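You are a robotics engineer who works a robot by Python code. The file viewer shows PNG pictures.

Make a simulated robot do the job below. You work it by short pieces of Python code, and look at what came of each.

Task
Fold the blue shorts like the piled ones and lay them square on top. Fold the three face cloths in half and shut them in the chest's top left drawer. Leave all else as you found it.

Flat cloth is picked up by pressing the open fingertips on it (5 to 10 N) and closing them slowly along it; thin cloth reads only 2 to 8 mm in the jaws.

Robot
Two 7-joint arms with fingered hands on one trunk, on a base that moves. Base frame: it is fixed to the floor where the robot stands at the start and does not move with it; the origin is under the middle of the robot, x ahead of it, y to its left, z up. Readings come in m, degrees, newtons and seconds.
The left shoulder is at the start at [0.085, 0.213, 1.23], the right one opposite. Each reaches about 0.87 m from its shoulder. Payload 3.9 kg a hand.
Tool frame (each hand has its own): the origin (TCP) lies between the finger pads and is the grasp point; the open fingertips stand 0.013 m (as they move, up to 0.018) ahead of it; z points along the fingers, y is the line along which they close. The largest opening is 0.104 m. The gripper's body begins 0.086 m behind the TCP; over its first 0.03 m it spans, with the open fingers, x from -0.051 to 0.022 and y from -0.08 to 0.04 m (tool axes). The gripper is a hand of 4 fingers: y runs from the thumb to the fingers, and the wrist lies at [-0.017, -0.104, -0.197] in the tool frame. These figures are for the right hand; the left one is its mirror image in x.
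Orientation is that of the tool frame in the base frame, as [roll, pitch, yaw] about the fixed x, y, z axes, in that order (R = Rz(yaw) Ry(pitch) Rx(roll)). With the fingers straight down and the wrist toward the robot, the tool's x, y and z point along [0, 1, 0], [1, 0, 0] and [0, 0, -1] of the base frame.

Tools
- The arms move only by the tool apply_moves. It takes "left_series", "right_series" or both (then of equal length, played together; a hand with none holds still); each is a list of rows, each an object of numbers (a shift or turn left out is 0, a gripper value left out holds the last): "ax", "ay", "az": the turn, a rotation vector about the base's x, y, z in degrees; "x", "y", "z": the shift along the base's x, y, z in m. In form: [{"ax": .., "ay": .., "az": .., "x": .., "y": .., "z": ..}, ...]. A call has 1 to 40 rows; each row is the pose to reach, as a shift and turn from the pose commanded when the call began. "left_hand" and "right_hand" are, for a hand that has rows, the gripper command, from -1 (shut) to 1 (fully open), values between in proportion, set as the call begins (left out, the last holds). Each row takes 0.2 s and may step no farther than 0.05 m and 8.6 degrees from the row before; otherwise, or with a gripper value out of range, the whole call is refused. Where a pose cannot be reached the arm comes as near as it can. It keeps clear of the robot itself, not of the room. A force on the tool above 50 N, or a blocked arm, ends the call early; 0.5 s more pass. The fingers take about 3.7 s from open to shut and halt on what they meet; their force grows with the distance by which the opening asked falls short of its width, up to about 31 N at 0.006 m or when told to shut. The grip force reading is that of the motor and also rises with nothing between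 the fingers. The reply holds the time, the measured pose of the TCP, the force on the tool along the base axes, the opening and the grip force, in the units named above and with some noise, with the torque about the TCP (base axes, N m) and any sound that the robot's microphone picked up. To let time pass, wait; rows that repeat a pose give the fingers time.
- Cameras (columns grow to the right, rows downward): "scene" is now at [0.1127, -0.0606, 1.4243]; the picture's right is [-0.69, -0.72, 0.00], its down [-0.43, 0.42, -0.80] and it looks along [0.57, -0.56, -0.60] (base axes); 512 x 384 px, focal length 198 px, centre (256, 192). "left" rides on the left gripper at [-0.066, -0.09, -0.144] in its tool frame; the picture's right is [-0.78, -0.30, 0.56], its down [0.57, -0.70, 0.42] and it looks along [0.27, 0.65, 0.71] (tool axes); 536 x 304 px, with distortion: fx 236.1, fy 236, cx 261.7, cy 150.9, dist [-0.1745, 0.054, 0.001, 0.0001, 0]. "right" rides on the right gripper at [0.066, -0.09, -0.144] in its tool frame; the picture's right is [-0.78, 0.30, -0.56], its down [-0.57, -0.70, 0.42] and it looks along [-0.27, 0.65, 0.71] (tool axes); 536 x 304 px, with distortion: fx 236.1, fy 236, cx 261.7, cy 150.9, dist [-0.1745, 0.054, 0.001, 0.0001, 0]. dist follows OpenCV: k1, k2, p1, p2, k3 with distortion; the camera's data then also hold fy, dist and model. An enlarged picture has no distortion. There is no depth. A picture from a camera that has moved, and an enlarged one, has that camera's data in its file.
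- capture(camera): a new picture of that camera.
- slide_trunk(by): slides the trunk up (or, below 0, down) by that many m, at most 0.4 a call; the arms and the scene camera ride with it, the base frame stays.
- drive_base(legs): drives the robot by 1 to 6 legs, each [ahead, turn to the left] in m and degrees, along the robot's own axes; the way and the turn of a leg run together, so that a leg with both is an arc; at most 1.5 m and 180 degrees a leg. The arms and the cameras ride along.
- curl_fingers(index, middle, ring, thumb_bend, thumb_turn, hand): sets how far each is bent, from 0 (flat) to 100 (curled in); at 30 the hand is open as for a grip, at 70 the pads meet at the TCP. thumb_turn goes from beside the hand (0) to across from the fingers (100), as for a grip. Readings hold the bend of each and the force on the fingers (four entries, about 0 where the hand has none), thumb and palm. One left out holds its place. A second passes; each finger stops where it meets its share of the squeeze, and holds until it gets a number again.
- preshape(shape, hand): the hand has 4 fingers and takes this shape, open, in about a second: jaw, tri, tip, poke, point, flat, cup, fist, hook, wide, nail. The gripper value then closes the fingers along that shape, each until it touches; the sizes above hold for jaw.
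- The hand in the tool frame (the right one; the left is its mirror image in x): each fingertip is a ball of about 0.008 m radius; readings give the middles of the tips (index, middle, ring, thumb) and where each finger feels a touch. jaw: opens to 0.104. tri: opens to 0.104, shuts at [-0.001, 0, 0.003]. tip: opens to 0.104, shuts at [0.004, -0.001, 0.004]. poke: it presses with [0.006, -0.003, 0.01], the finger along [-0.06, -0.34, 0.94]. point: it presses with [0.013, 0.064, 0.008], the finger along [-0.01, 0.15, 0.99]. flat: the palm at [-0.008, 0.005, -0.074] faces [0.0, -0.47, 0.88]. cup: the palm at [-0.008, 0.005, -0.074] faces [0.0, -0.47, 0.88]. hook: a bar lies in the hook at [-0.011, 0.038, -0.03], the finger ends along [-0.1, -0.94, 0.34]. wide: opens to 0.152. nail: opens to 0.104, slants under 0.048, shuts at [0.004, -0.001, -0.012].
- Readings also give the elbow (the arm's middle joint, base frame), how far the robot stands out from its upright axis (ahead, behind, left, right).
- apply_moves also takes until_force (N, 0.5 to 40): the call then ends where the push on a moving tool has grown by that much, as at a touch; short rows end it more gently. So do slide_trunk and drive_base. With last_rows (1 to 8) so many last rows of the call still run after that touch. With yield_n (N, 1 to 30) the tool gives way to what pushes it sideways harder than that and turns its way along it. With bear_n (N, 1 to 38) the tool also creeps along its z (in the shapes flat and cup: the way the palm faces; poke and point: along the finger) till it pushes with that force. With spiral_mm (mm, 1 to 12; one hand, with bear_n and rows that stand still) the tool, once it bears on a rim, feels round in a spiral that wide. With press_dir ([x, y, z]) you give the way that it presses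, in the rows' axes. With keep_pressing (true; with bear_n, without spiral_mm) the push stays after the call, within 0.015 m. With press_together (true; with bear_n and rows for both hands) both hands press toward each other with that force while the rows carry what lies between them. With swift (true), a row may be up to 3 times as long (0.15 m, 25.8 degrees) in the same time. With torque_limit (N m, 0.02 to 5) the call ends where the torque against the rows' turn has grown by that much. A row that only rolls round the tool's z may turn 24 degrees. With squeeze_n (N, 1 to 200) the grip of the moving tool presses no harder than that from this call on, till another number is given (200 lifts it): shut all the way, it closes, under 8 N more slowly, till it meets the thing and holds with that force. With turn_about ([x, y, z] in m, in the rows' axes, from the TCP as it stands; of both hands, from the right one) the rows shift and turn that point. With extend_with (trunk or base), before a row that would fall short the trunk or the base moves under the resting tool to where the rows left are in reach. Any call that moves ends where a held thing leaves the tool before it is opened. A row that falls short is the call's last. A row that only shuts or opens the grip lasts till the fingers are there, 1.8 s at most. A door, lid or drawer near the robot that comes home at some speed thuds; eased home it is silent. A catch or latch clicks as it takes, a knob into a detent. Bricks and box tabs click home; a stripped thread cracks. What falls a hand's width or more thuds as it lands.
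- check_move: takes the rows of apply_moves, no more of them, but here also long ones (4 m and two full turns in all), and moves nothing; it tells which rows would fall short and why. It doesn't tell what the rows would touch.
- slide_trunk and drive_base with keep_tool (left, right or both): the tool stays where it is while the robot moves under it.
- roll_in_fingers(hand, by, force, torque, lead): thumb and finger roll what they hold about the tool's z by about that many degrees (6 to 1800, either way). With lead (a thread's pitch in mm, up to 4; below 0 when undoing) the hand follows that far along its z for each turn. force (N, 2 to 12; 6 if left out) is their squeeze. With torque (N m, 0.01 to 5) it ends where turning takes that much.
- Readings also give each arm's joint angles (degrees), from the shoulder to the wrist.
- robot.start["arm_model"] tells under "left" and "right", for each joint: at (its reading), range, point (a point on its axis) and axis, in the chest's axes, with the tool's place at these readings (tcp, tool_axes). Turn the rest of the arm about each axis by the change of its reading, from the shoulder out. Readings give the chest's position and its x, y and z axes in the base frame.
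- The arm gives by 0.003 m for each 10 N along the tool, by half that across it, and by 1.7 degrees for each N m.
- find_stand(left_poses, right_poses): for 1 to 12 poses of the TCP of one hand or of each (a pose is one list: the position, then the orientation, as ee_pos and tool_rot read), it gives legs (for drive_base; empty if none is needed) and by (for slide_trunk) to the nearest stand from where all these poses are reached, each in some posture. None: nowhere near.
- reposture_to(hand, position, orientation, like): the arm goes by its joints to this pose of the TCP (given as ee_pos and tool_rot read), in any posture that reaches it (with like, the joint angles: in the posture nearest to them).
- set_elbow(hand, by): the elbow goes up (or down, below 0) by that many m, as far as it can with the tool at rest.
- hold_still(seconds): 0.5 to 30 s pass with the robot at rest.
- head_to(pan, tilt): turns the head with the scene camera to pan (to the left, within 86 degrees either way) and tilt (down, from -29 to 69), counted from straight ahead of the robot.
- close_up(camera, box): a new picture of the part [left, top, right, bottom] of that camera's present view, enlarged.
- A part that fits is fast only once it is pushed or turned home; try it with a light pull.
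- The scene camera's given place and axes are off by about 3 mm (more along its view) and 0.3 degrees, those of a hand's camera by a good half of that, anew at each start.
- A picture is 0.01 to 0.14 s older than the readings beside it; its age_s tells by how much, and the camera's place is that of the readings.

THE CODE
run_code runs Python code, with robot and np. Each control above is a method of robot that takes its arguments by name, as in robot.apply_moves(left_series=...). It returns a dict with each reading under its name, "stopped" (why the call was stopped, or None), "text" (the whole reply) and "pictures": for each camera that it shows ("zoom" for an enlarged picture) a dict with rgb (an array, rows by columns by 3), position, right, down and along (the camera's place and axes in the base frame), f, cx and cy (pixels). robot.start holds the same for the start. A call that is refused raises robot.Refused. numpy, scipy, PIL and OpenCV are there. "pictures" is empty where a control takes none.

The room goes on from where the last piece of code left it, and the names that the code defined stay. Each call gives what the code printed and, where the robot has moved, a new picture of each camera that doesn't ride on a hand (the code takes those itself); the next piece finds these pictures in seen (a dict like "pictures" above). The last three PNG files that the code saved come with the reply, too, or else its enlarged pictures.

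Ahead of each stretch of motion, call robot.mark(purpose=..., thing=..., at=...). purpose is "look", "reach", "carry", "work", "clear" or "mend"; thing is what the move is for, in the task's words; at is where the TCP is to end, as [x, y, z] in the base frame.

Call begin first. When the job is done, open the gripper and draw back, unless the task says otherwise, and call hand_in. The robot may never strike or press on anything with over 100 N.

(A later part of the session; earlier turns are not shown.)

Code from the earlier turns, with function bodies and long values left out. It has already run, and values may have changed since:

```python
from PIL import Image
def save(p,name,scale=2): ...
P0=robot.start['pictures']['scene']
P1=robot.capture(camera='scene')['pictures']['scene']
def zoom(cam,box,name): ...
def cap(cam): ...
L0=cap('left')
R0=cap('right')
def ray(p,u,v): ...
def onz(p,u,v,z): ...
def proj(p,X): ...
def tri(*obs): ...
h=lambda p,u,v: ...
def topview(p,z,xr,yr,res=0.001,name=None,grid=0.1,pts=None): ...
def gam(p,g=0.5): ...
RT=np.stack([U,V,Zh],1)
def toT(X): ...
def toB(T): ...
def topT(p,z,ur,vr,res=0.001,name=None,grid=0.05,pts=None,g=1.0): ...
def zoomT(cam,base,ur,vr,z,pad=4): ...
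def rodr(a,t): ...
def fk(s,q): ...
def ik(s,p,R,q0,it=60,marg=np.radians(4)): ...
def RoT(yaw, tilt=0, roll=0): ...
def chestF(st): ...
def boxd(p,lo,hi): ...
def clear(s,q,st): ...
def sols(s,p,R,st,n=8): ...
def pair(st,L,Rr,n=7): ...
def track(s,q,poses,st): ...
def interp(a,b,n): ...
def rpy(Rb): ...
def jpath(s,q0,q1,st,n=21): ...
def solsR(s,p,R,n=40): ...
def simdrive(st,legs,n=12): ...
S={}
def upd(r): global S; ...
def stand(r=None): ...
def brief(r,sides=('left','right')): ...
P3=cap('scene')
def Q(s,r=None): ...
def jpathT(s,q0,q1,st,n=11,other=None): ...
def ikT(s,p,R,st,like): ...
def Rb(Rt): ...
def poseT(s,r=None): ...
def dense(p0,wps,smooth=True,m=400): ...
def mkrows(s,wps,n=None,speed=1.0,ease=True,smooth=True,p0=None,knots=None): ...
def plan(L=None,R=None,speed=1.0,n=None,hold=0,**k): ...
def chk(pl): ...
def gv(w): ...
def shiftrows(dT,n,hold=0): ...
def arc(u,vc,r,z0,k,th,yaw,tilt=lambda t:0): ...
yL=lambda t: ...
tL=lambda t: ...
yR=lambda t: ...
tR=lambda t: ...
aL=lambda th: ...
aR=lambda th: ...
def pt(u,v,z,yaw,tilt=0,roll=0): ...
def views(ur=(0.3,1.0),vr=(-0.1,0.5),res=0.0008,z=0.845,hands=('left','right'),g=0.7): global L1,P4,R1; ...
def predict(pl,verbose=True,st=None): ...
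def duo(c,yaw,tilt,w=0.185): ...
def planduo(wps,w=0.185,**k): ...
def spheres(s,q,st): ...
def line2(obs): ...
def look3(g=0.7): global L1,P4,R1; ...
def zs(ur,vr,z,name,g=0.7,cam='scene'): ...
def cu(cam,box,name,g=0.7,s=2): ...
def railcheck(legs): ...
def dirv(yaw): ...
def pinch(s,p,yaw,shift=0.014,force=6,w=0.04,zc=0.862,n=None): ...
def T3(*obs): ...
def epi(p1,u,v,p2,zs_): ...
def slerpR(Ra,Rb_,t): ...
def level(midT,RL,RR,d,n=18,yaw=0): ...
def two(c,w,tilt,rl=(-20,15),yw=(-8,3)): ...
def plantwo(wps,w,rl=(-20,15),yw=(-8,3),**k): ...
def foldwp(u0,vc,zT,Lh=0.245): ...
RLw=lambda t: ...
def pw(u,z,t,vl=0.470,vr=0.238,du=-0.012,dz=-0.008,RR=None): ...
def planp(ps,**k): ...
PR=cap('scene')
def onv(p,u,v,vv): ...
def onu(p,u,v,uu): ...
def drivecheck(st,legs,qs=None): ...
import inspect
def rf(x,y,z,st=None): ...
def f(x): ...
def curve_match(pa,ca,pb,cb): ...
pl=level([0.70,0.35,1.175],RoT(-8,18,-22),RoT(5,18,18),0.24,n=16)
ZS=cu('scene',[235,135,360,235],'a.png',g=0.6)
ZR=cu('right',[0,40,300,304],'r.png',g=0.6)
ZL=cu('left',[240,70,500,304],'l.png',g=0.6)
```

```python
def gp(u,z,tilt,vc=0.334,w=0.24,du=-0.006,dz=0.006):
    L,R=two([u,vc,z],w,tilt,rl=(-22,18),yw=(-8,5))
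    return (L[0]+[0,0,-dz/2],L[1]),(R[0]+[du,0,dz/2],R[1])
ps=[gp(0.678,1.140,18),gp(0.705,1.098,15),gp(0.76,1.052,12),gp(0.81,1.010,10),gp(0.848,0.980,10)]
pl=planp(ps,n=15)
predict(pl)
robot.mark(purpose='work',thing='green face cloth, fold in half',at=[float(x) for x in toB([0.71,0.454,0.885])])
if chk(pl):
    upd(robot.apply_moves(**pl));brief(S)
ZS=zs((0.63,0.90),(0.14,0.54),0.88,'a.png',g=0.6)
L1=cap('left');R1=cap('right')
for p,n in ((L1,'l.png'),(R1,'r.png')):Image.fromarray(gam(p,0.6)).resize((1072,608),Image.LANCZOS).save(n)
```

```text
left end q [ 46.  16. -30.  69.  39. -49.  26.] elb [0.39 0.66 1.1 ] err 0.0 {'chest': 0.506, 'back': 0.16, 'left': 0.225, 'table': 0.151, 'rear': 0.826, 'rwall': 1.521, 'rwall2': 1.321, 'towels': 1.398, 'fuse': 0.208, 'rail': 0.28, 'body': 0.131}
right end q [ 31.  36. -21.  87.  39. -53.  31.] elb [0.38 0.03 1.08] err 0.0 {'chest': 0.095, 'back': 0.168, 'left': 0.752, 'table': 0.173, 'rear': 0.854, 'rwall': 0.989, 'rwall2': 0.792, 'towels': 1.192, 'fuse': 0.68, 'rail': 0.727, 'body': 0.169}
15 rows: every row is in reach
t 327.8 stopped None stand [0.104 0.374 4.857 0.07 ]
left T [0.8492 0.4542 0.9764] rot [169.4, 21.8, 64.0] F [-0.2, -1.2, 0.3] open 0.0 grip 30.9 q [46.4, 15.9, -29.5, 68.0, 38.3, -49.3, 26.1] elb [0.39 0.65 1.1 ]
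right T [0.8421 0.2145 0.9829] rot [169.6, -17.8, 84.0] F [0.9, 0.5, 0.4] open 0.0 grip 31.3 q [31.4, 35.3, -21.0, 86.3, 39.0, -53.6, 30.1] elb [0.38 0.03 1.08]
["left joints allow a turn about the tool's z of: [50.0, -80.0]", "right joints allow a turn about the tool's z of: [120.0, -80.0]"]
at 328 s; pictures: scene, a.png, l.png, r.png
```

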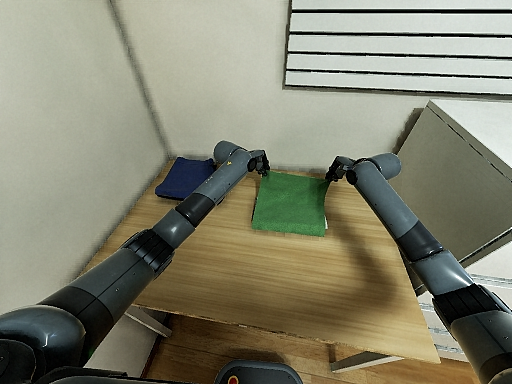

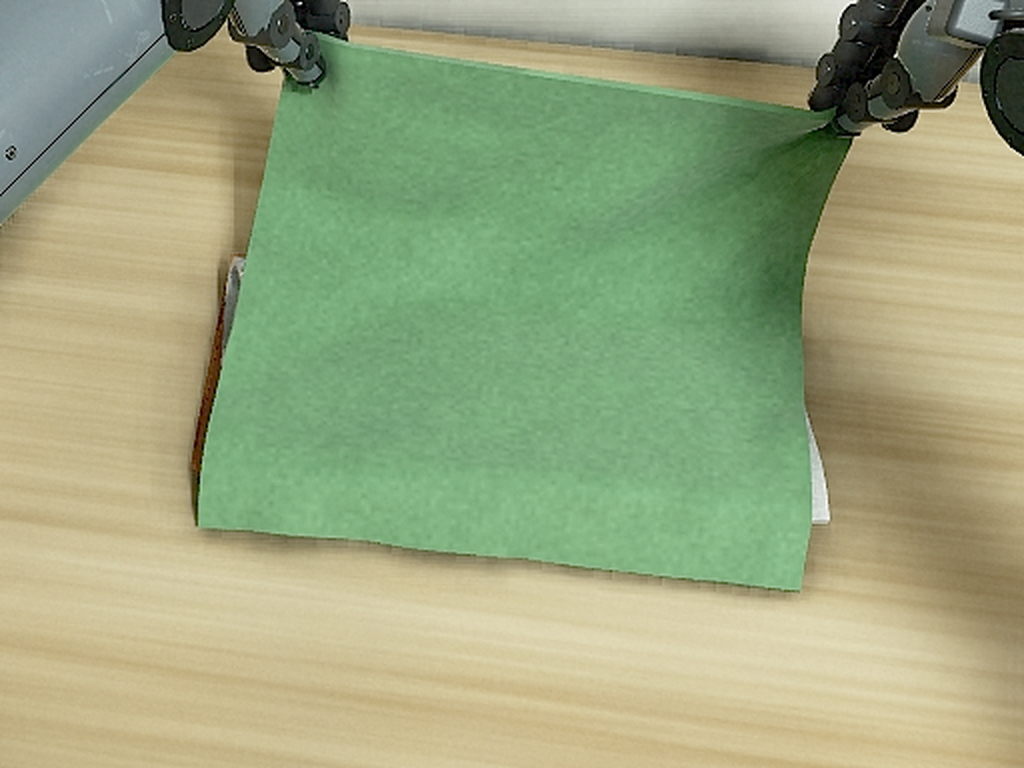

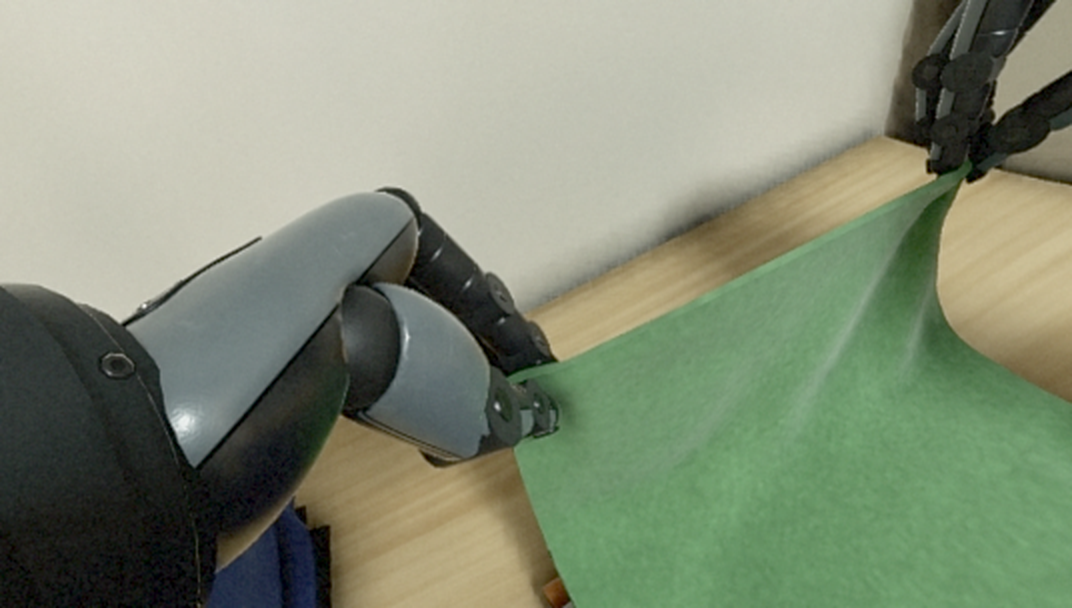

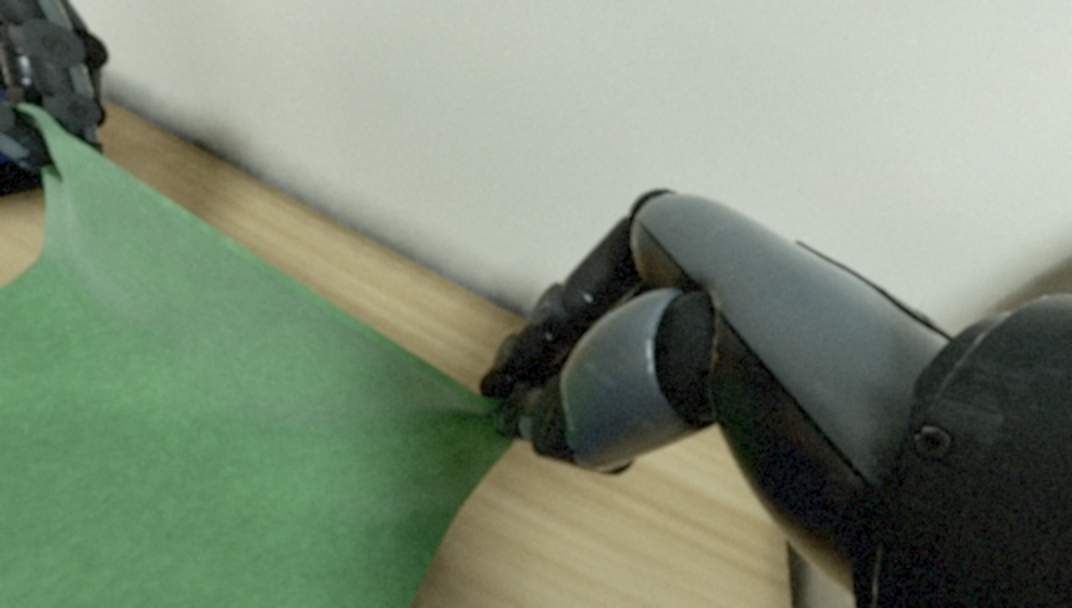

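```python
for nm,x,y,z in (('gNL',198,526,0.852),('gNR',801,590,0.852),('gmid',500,556,0.85),('wNR',830,522,0.856),('oNL',193,470,0.847),('FL',235,257,0.858),('gR',808,470,0.86),('gL',225,370,0.86)):
    print(nm,toT(onz(*h(ZS,x,y),z)).round(4))
```

```text
gNL [0.658  0.4742 0.852 ]
gNR [0.6662 0.206  0.852 ]
gmid [0.6646 0.3376 0.85  ]
wNR [0.702  0.1912 0.856 ]
oNL [0.692  0.4825 0.847 ]
FL [0.8218 0.4829 0.858 ]
gR [0.7269 0.1998 0.86  ]
gL [0.744  0.4756 0.86  ]
at 328 s; pictures: none, as the robot has not moved
```

```python
pl=planp([gp(0.882,0.986,10,du=-0.004)],n=4)
predict(pl)
if chk(pl):
    upd(robot.apply_moves(**pl));brief(S)
ZS=zs((0.63,0.90),(0.14,0.54),0.88,'a.png',g=0.6)
```

```text
left end q [ 54.  14. -30.  55.  44. -46.  21.] elb [0.42 0.63 1.13] err 0.0 {'chest': 0.506, 'back': 0.126, 'left': 0.294, 'table': 0.201, 'rear': 0.833, 'rwall': 1.522, 'rwall2': 1.321, 'towels': 1.402, 'fuse': 0.232, 'rail': 0.304, 'body': 0.143}
right end q [ 38.  34. -22.  76.  42. -52.  27.] elb [0.41 0.05 1.1 ] err 0.0 {'chest': 0.088, 'back': 0.132, 'left': 0.761, 'table': 0.185, 'rear': 0.861, 'rwall': 1.102, 'rwall2': 0.856, 'towels': 1.199, 'fuse': 0.68, 'rail': 0.727, 'body': 0.175}
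4 rows: every row is in reach
t 329.2 stopped None stand [0.104 0.374 4.857 0.07 ]
left T [0.8815 0.453  0.9831] rot [168.9, 21.5, 63.7] F [-0.1, -1.5, -0.2] open 0.0 grip 30.8 q [54.1, 13.5, -29.4, 55.6, 42.8, -45.8, 21.3] elb [0.42 0.63 1.12]
right T [0.8782 0.2135 0.9894] rot [169.7, -17.8, 83.6] F [0.8, 0.7, 0.6] open 0.0 grip 31.8 q [38.6, 33.5, -22.1, 75.9, 41.7, -51.9, 26.7] elb [0.41 0.05 1.1 ]
["left joints allow a turn about the tool's z of: [30.0, -60.0]", "right joints allow a turn about the tool's z of: [100.0, -60.0]"]
at 329 s; pictures: scene, a.png
```

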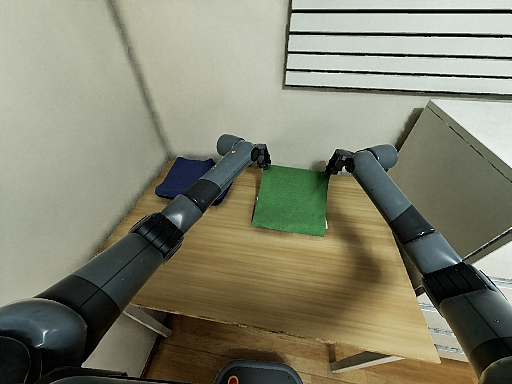

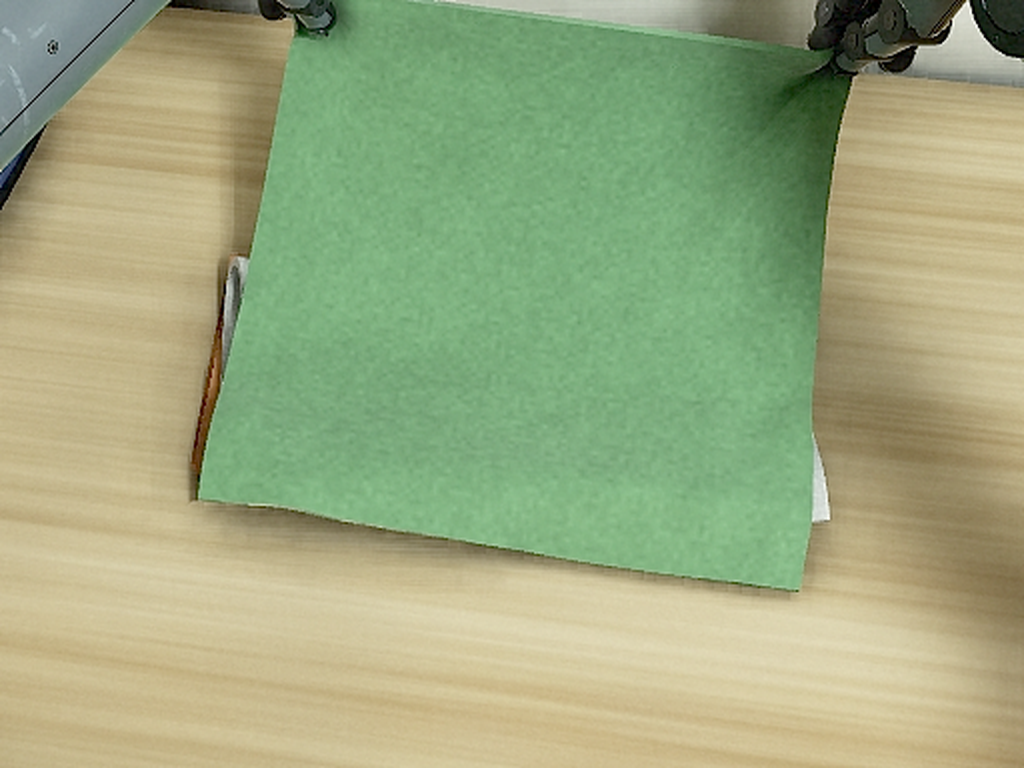

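```python
pL,RL_=poseT('left');pR,RR_=poseT('right')
pl=plan(L=[(pL+[0.012,0,0.012],RL_)],R=[(pR+[0.026,0,0.016],RR_)],n=4)
predict(pl)
if chk(pl):
    upd(robot.apply_moves(**pl));brief(S)
ZS=zs((0.63,0.90),(0.14,0.54),0.88,'a.png',g=0.6)
```

```text
left end q [ 58.  13. -29.  51.  45. -45.  20.] elb [0.43 0.63 1.14] err 0.0 {'chest': 0.504, 'back': 0.115, 'left': 0.312, 'table': 0.216, 'rear': 0.835, 'rwall': 1.522, 'rwall2': 1.319, 'towels': 1.403, 'fuse': 0.235, 'rail': 0.306, 'body': 0.154}
right end q [ 45.  32. -23.  68.  44. -52.  24.] elb [0.43 0.06 1.12] err 0.0 {'chest': 0.087, 'back': 0.106, 'left': 0.761, 'table': 0.204, 'rear': 0.864, 'rwall': 1.119, 'rwall2': 0.873, 'towels': 1.201, 'fuse': 0.679, 'rail': 0.727, 'body': 0.179}
4 rows: every row is in reach
t 330.7 stopped None stand [0.104 0.374 4.857 0.07 ]
left T [0.894  0.4539 0.995 ] rot [169.0, 21.5, 63.2] F [0.0, -1.2, 0.1] open 0.0 grip 31.0 q [58.1, 12.8, -29.0, 50.3, 46.0, -45.5, 18.3] elb [0.43 0.63 1.14]
right T [0.9044 0.2144 1.0053] rot [169.7, -17.7, 83.7] F [0.8, 0.8, 0.6] open 0.0 grip 30.8 q [45.0, 32.3, -22.7, 68.0, 44.3, -51.6, 23.7] elb [0.43 0.07 1.12]
["left joints allow a turn about the tool's z of: [20.0, -60.0]", "right joints allow a turn about the tool's z of: [80.0, -40.0]"]
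at 331 s; pictures: scene, a.png
```

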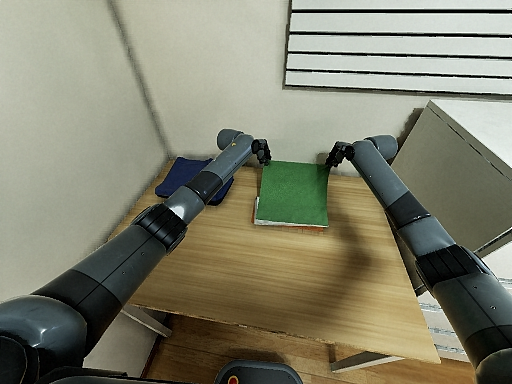

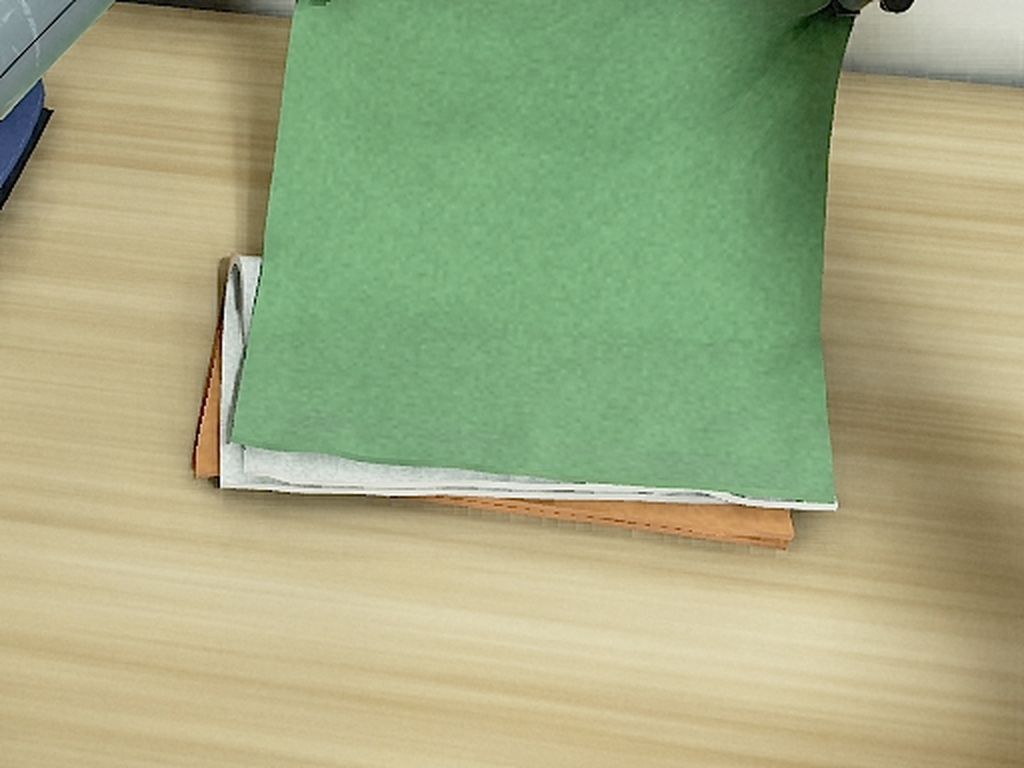

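```python
for nm,x,y,z in (('gNL',232,441,0.863),('gNR',834,502,0.862),('gmid',530,476,0.862),('wNR',837,509,0.856),('wNL',220,487,0.853),('oNL',195,473,0.847),('oNR',790,545,0.845)):
    print(nm,toT(onz(*h(ZS,x,y),z)).round(4))
```

```text
gNL [0.6997 0.4651 0.863 ]
gNR [0.709  0.1903 0.862 ]
gmid [0.702  0.3269 0.862 ]
wNR [0.7098 0.1874 0.856 ]
wNL [0.6802 0.4677 0.853 ]
oNL [0.6905 0.4813 0.847 ]
oNR [0.6946 0.2069 0.845 ]
at 331 s; pictures: none, as the robot has not moved
```

```python
ps=[gp(0.852,0.985,12,vc=0.332,du=0.004),gp(0.805,0.950,17,vc=0.330,du=0.003,dz=0.004),gp(0.760,0.915,23,vc=0.329,du=0.002,dz=0.002),gp(0.717,0.889,27,vc=0.3285,du=0.001,dz=0)]
pl=planp(ps,n=13)
predict(pl)
if chk(pl):
    upd(robot.apply_moves(**pl));brief(S)
ZS=zs((0.63,0.90),(0.14,0.54),0.88,'a.png',g=0.6)
L1=cap('left');R1=cap('right')
for p,n in ((L1,'l.png'),(R1,'r.png')):Image.fromarray(gam(p,0.6)).resize((1072,608),Image.LANCZOS).save(n)
```

```text
left end q [ 10.  16. -32.  95.  12. -27.  28.] elb [0.23 0.67 0.99] err 0.0 {'chest': 0.502, 'back': 0.125, 'left': 0.272, 'table': 0.092, 'rear': 0.795, 'rwall': 1.52, 'rwall2': 1.317, 'towels': 1.393, 'fuse': 0.231, 'rail': 0.272, 'body': 0.066}
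right end q [ -4.  28. -18. 105.  13. -26.  31.] elb [0.21 0.03 1.01] err 0.0 {'chest': 0.086, 'back': 0.117, 'left': 0.761, 'table': 0.096, 'rear': 0.785, 'rwall': 1.005, 'rwall2': 0.845, 'towels': 1.156, 'fuse': 0.68, 'rail': 0.726, 'body': 0.123}
13 rows: every row is in reach
t 333.7 stopped None stand [0.104 0.374 4.857 0.07 ]
left T [0.7161 0.4476 0.8892] rot [151.4, 19.8, 57.7] F [0.5, -1.1, 0.2] open 0.0 grip 31.5 q [9.5, 15.3, -31.4, 95.2, 11.9, -27.8, 28.1] elb [0.23 0.67 0.99]
right T [0.7174 0.2075 0.8883] rot [152.0, -16.2, 88.9] F [1.1, 0.4, 0.3] open 0.0 grip 31.1 q [-3.8, 28.5, -18.0, 105.1, 13.7, -26.1, 31.0] elb [0.21 0.03 1.01]
["left joints allow a turn about the tool's z of: [320.0, -20.0]", "right joints allow a turn about the tool's z of: [40.0, -320.0]"]
at 334 s; pictures: scene, a.png, l.png, r.png
```

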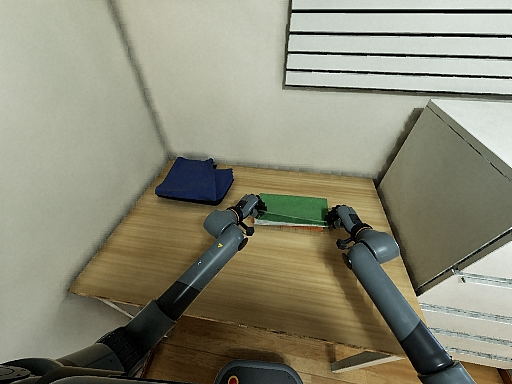

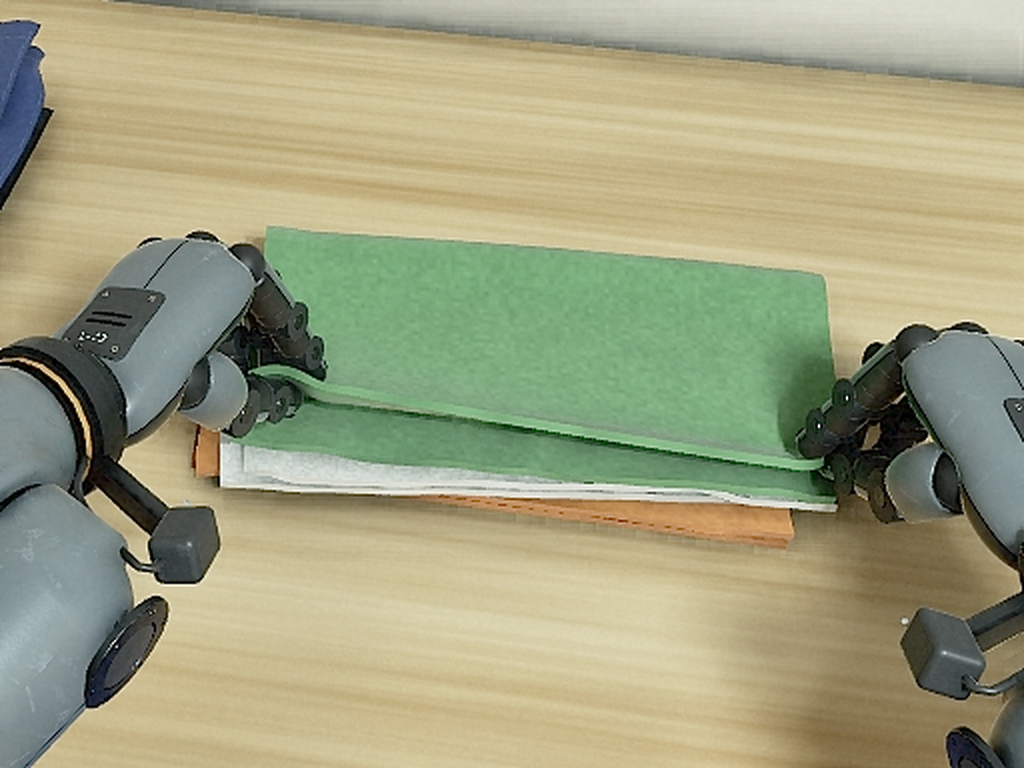

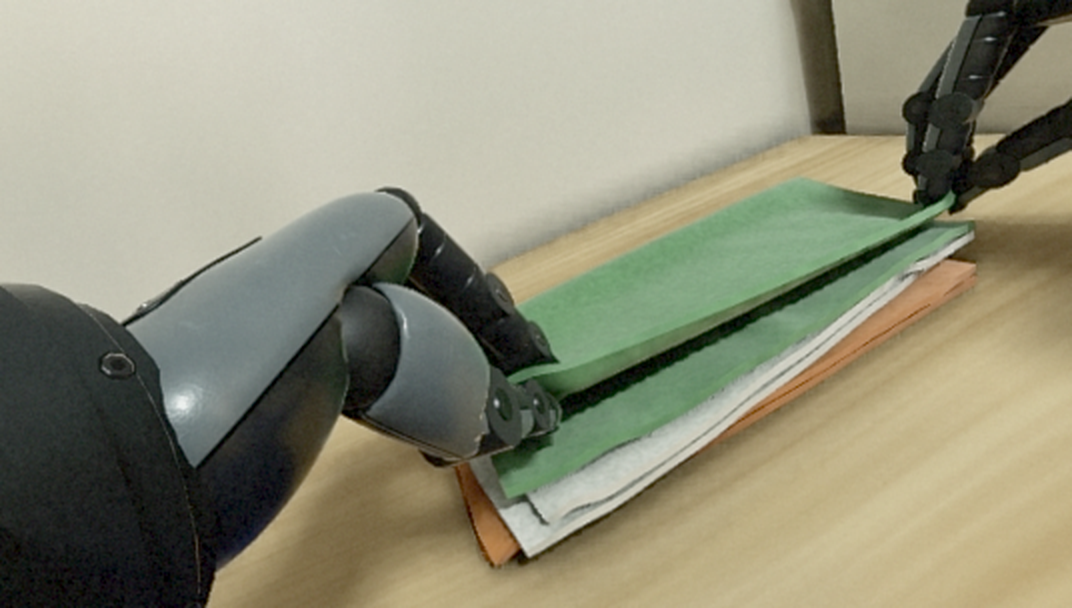

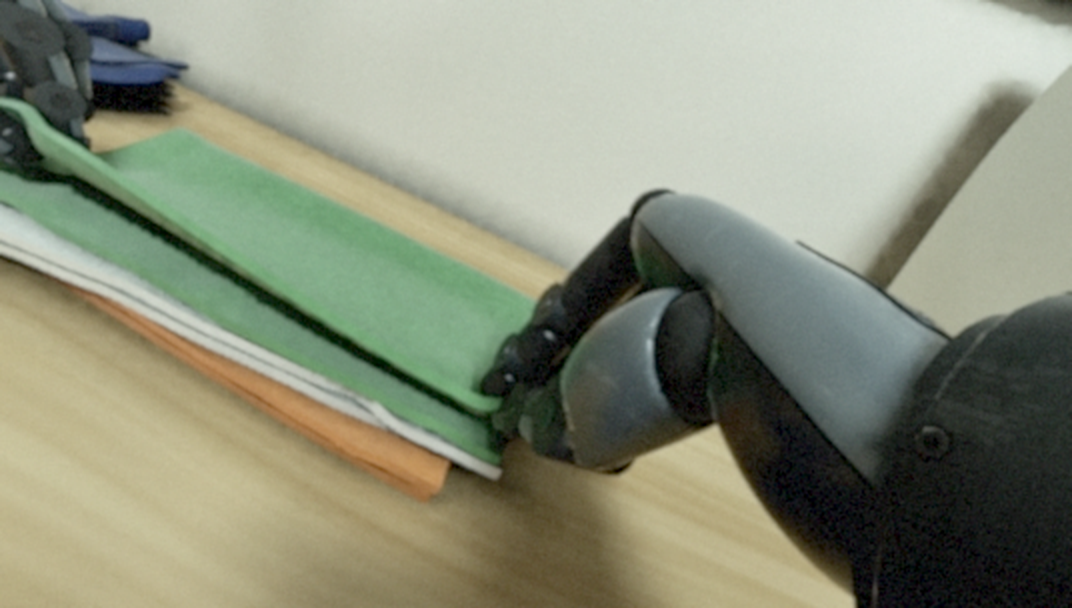

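```python
robot.mark(purpose='clear',thing='green face cloth',at=[float(x) for x in toB([0.67,0.455,0.97])])
rows=shiftrows([-0.022,0,0.003],6)
upd(robot.apply_moves(left_series=rows,right_series=rows,left_hand=gv(0.04),right_hand=gv(0.04)))
pL,RL_=poseT('left');pR,RR_=poseT('right')
pl=plan(L=[(pL+[-0.008,0.004,0.03],RL_),(pL+[-0.015,0.02,0.085],RL_)],R=[(pR+[-0.008,-0.004,0.03],RR_),(pR+[-0.015,-0.02,0.085],RR_)],n=4)
if chk(pl):
    upd(robot.apply_moves(**pl));brief(S)
ZS=zs((0.63,0.90),(0.14,0.54),0.86,'a.png',g=0.6)
L1=cap('left');R1=cap('right')
for p,n in ((L1,'l.png'),(R1,'r.png')):Image.fromarray(gam(p,0.6)).resize((1072,608),Image.LANCZOS).save(n)
```

```text
4 rows: every row is in reach
t 336.5 stopped None stand [0.104 0.374 4.857 0.07 ]
left T [0.6797 0.4687 0.9767] rot [151.5, 19.7, 57.8] F [0.9, -0.3, 0.3] open 0.041 grip 0.0 q [5.9, 21.7, -28.7, 115.2, 13.9, -41.6, 30.8] elb [0.2 0.7 1. ]
right T [0.6808 0.1884 0.9775] rot [151.6, -16.2, 89.3] F [0.8, -0.5, 0.7] open 0.0406 grip 0.0 q [-9.8, 36.7, -12.2, 123.6, 18.4, -36.3, 34.2] elb [ 0.19 -0.01  1.03]
["left joints allow a turn about the tool's z of: [40.0, -40.0]", "right joints allow a turn about the tool's z of: [80.0, -40.0]"]
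at 336 s; pictures: scene, a.png, l.png, r.png
```

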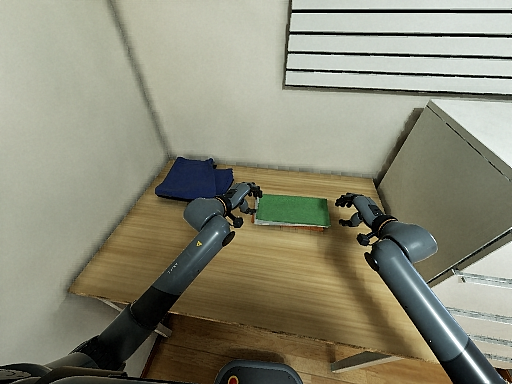

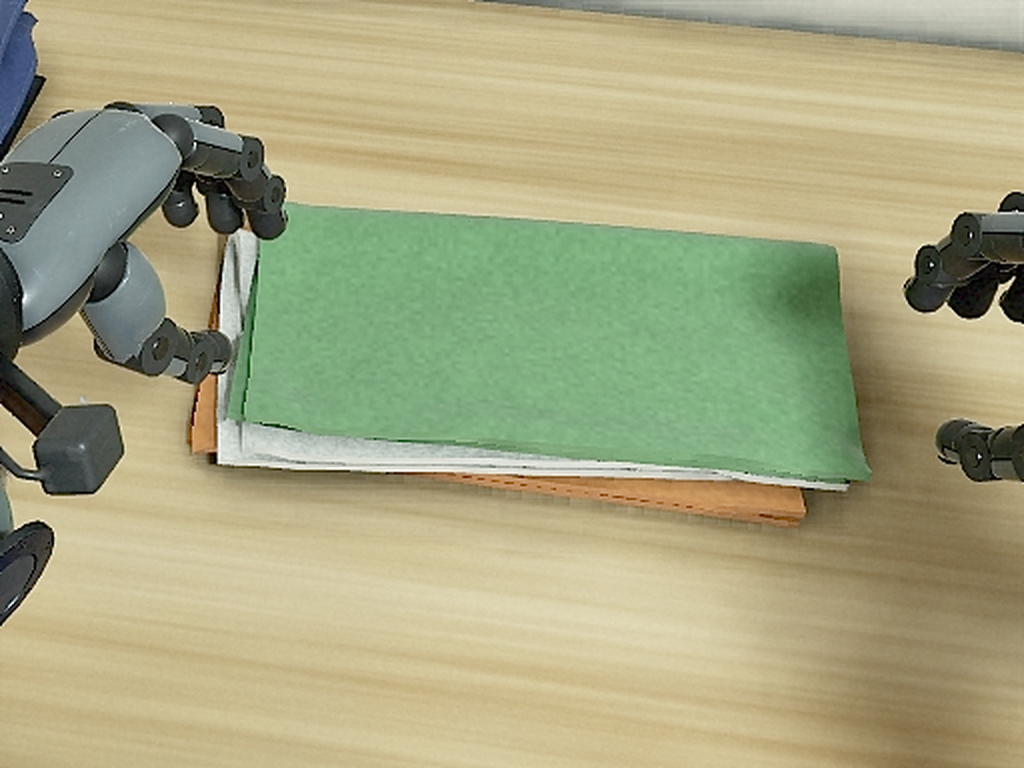

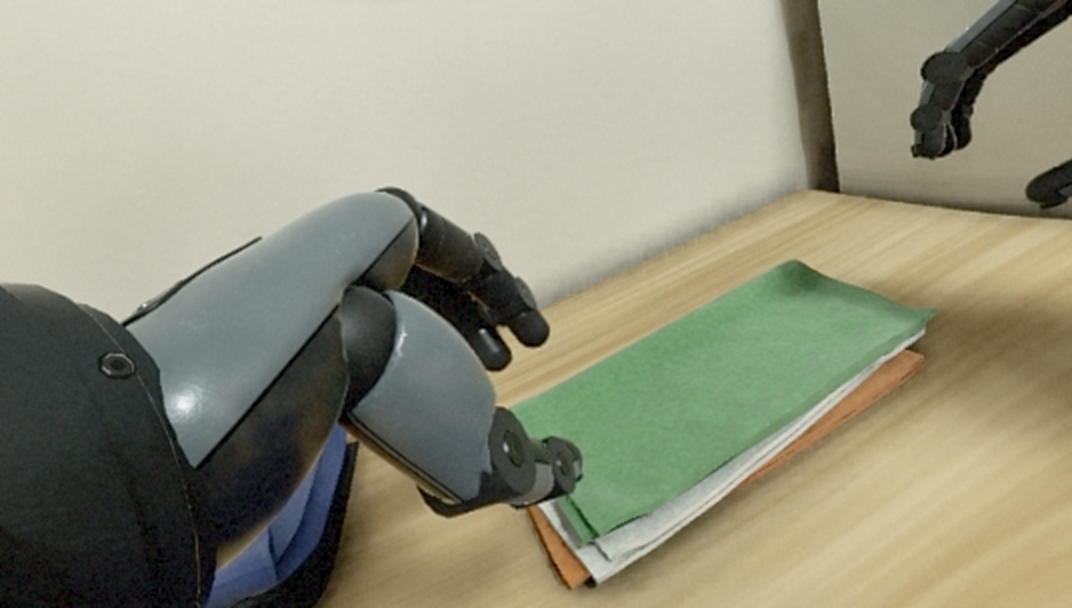

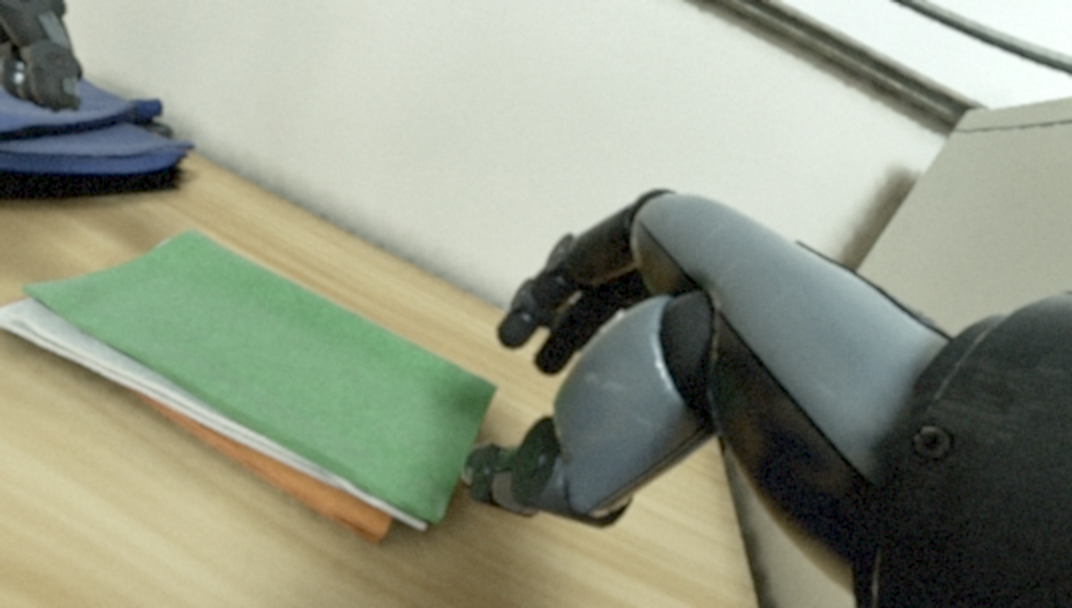

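```python
ZS_stack=ZS;L_stack=L1;R_stack=R1
robot.mark(purpose='look',thing='top left drawer of the chest',at=[float(x) for x in S['right_ee_pos']])
upd(robot.head_to(pan=-45,tilt=32))
PC=cap('scene');Image.fromarray(gam(PC,0.9)).resize((1024,768),Image.LANCZOS).save('a.png')
Image.fromarray(gam(P0,0.9)).resize((1024,768),Image.LANCZOS).save('b.png')
Image.fromarray(gam(R0,0.9)).resize((1072,608),Image.LANCZOS).save('c.png')
for n,p in (('P0',P0),('P1',P1),('P3',P3),('R0',R0),('L0',L0),('PR',PR),('PC',PC)):print(n,toT(p['position']).round(3),(RT.T@np.array(p['along'])).round(2),p['f'])
```

```text
P0 [ 0.124 -0.031  1.424] [ 0.69 -0.39 -0.6 ] 198.4
P1 [0.123 0.046 1.412] [ 0.64  0.29 -0.71] 198.4
P3 [0.198 0.382 1.512] [ 0.6   0.12 -0.79] 198.4
R0 [ 0.33  -0.268  1.421] [ 0.69 -0.1  -0.72] 236.1
L0 [ 0.429 -0.055  1.433] [ 0.56  0.42 -0.72] 236.1
PR [0.17  0.28  1.512] [ 0.14 -0.9  -0.42] 198.4
PC [0.222 0.321 1.502] [ 0.65 -0.55 -0.53] 198.4
at 338 s; pictures: scene, a.png, b.png, c.png
```

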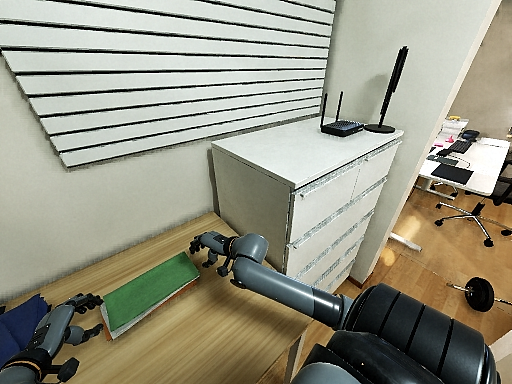

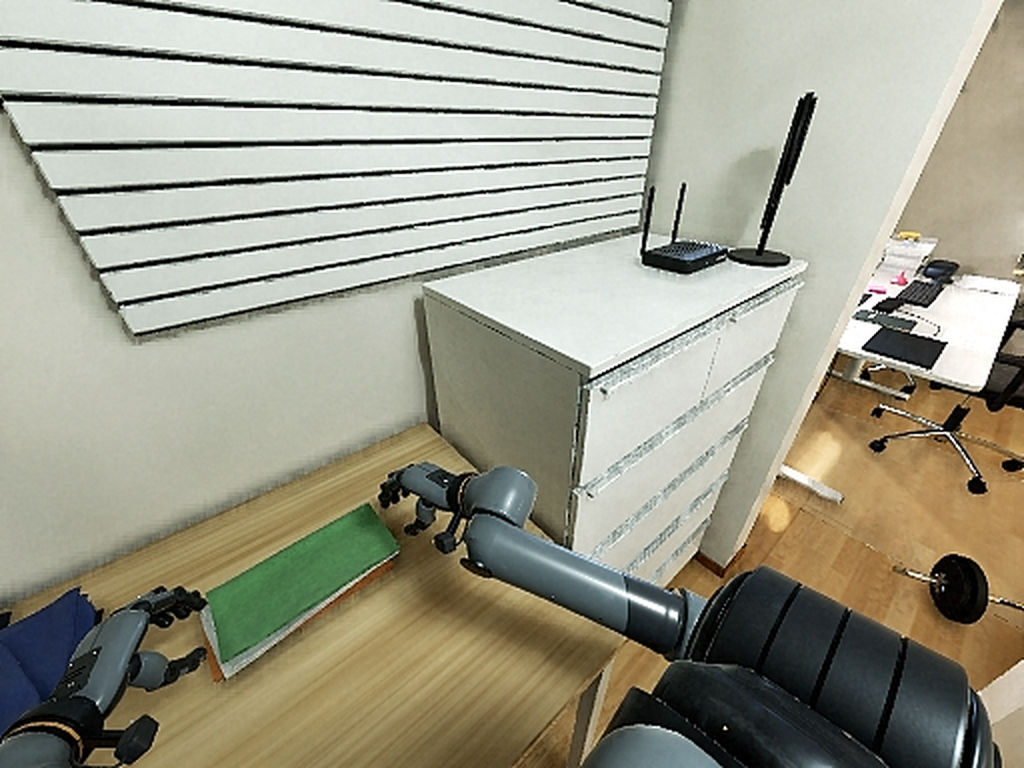

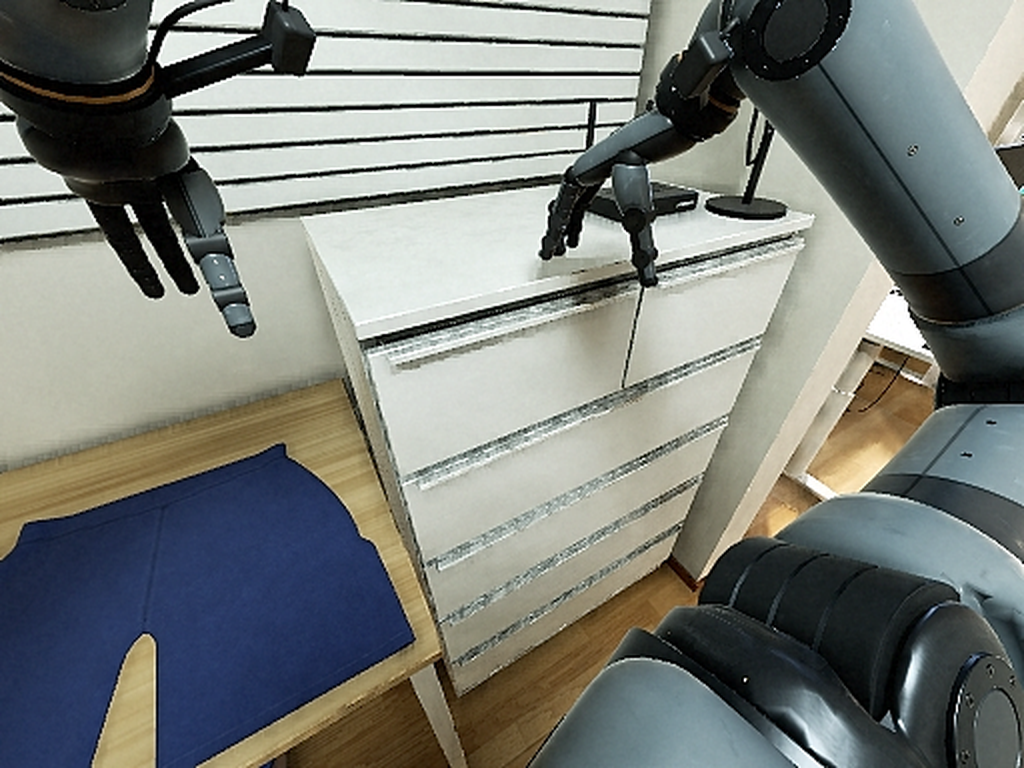

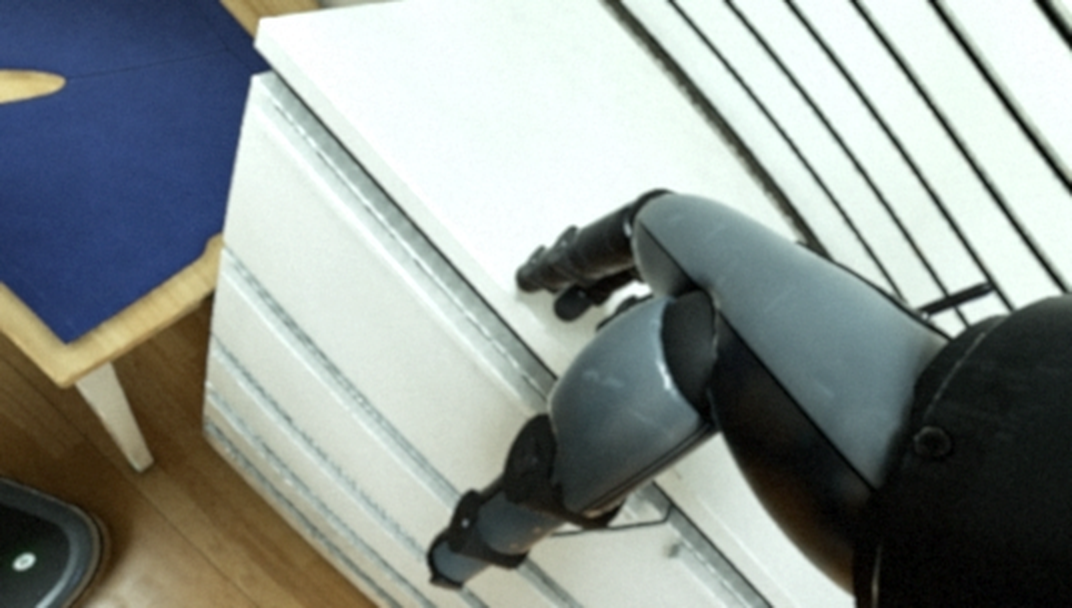

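```python
ZC1=cu('scene',[280,172,330,212],'a.png',g=1.2)
ZC2=cu('scene',[275,145,385,255],'b.png',g=1.2)
Image.fromarray(gam(P0,1.2)).crop((165,130,345,255)).resize((1080,750),Image.LANCZOS).save('c.png')
```

```text
at 338 s; pictures: a.png, b.png, c.png
```

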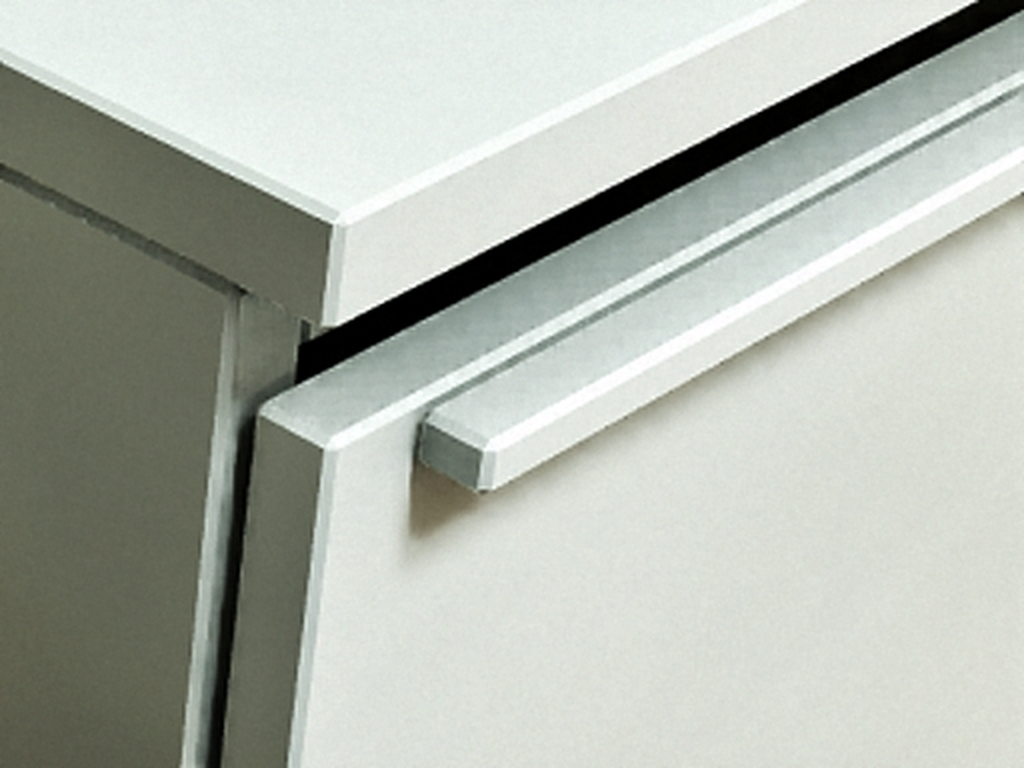

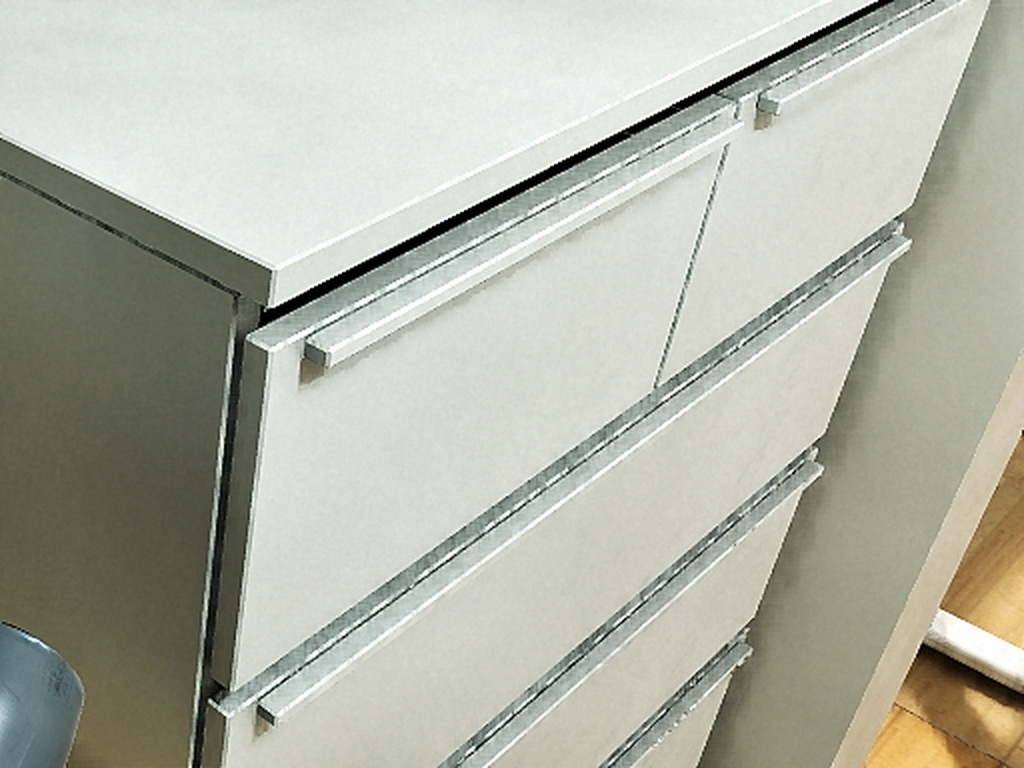

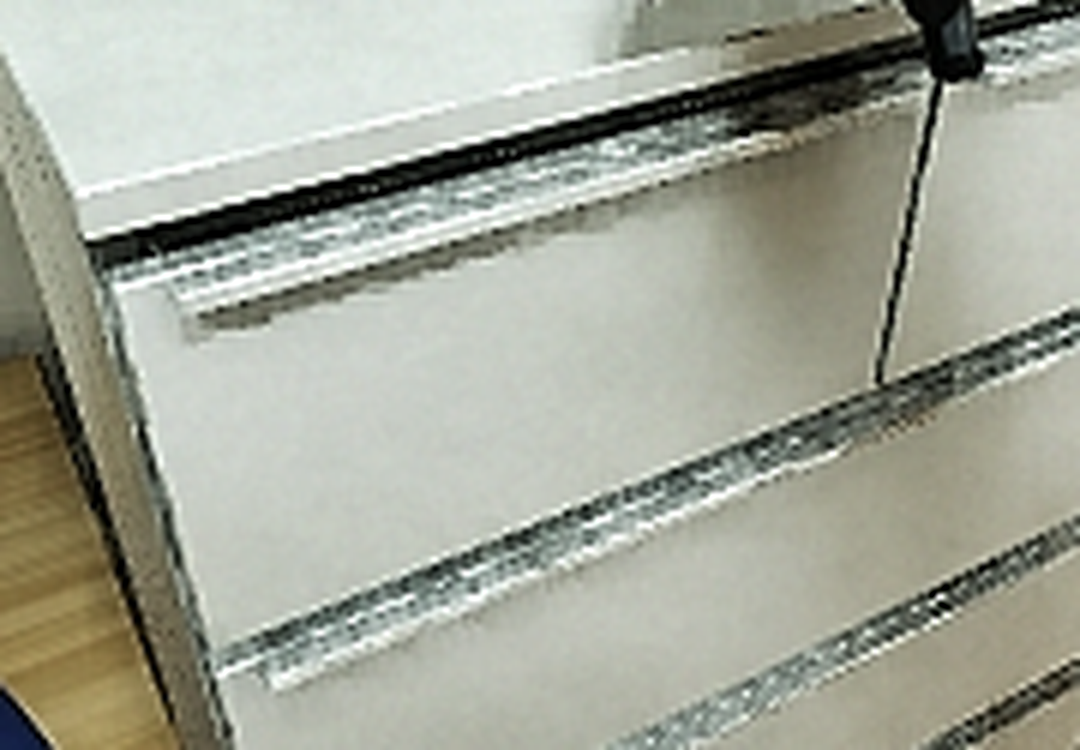

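```python
def c6(x,y):return (2*(165+x/6),2*(130+y/6))
print('top corner',T3((ZC1,340,215),(P0,*c6(75,195))),T3((ZC1,340,215),(R0,259,20)))
print('ledge top front',T3((ZC1,490,443),(P0,*c6(190,305))))
print('ledge bottom front',T3((ZC1,484,490),(P0,*c6(192,318))))
print('front top',T3((ZC1,330,445),(P0,*c6(113,288))),T3((ZC1,330,445),(R0,254,80)))
print('front bottom left 2nd drawer top',T3((ZC2,228,714),(P0,*c6(218,675))))
print('split bottom',T3((ZC2,655,388),(P0,*c6(880,383))))
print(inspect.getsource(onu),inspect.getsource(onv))
```

```text
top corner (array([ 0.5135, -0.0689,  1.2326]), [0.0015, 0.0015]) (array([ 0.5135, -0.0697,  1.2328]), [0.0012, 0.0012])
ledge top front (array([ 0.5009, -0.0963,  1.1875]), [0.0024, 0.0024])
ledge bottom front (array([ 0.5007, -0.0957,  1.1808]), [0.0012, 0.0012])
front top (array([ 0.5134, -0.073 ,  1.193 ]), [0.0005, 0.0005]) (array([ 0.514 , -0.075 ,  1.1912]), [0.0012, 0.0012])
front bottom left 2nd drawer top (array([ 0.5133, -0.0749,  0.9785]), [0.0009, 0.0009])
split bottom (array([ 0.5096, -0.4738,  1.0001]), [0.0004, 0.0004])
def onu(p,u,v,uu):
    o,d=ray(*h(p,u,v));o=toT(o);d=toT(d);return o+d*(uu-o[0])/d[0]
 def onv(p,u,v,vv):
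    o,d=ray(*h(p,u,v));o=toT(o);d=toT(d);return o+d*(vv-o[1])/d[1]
at 338 s; pictures: none, as the robot has not moved
```

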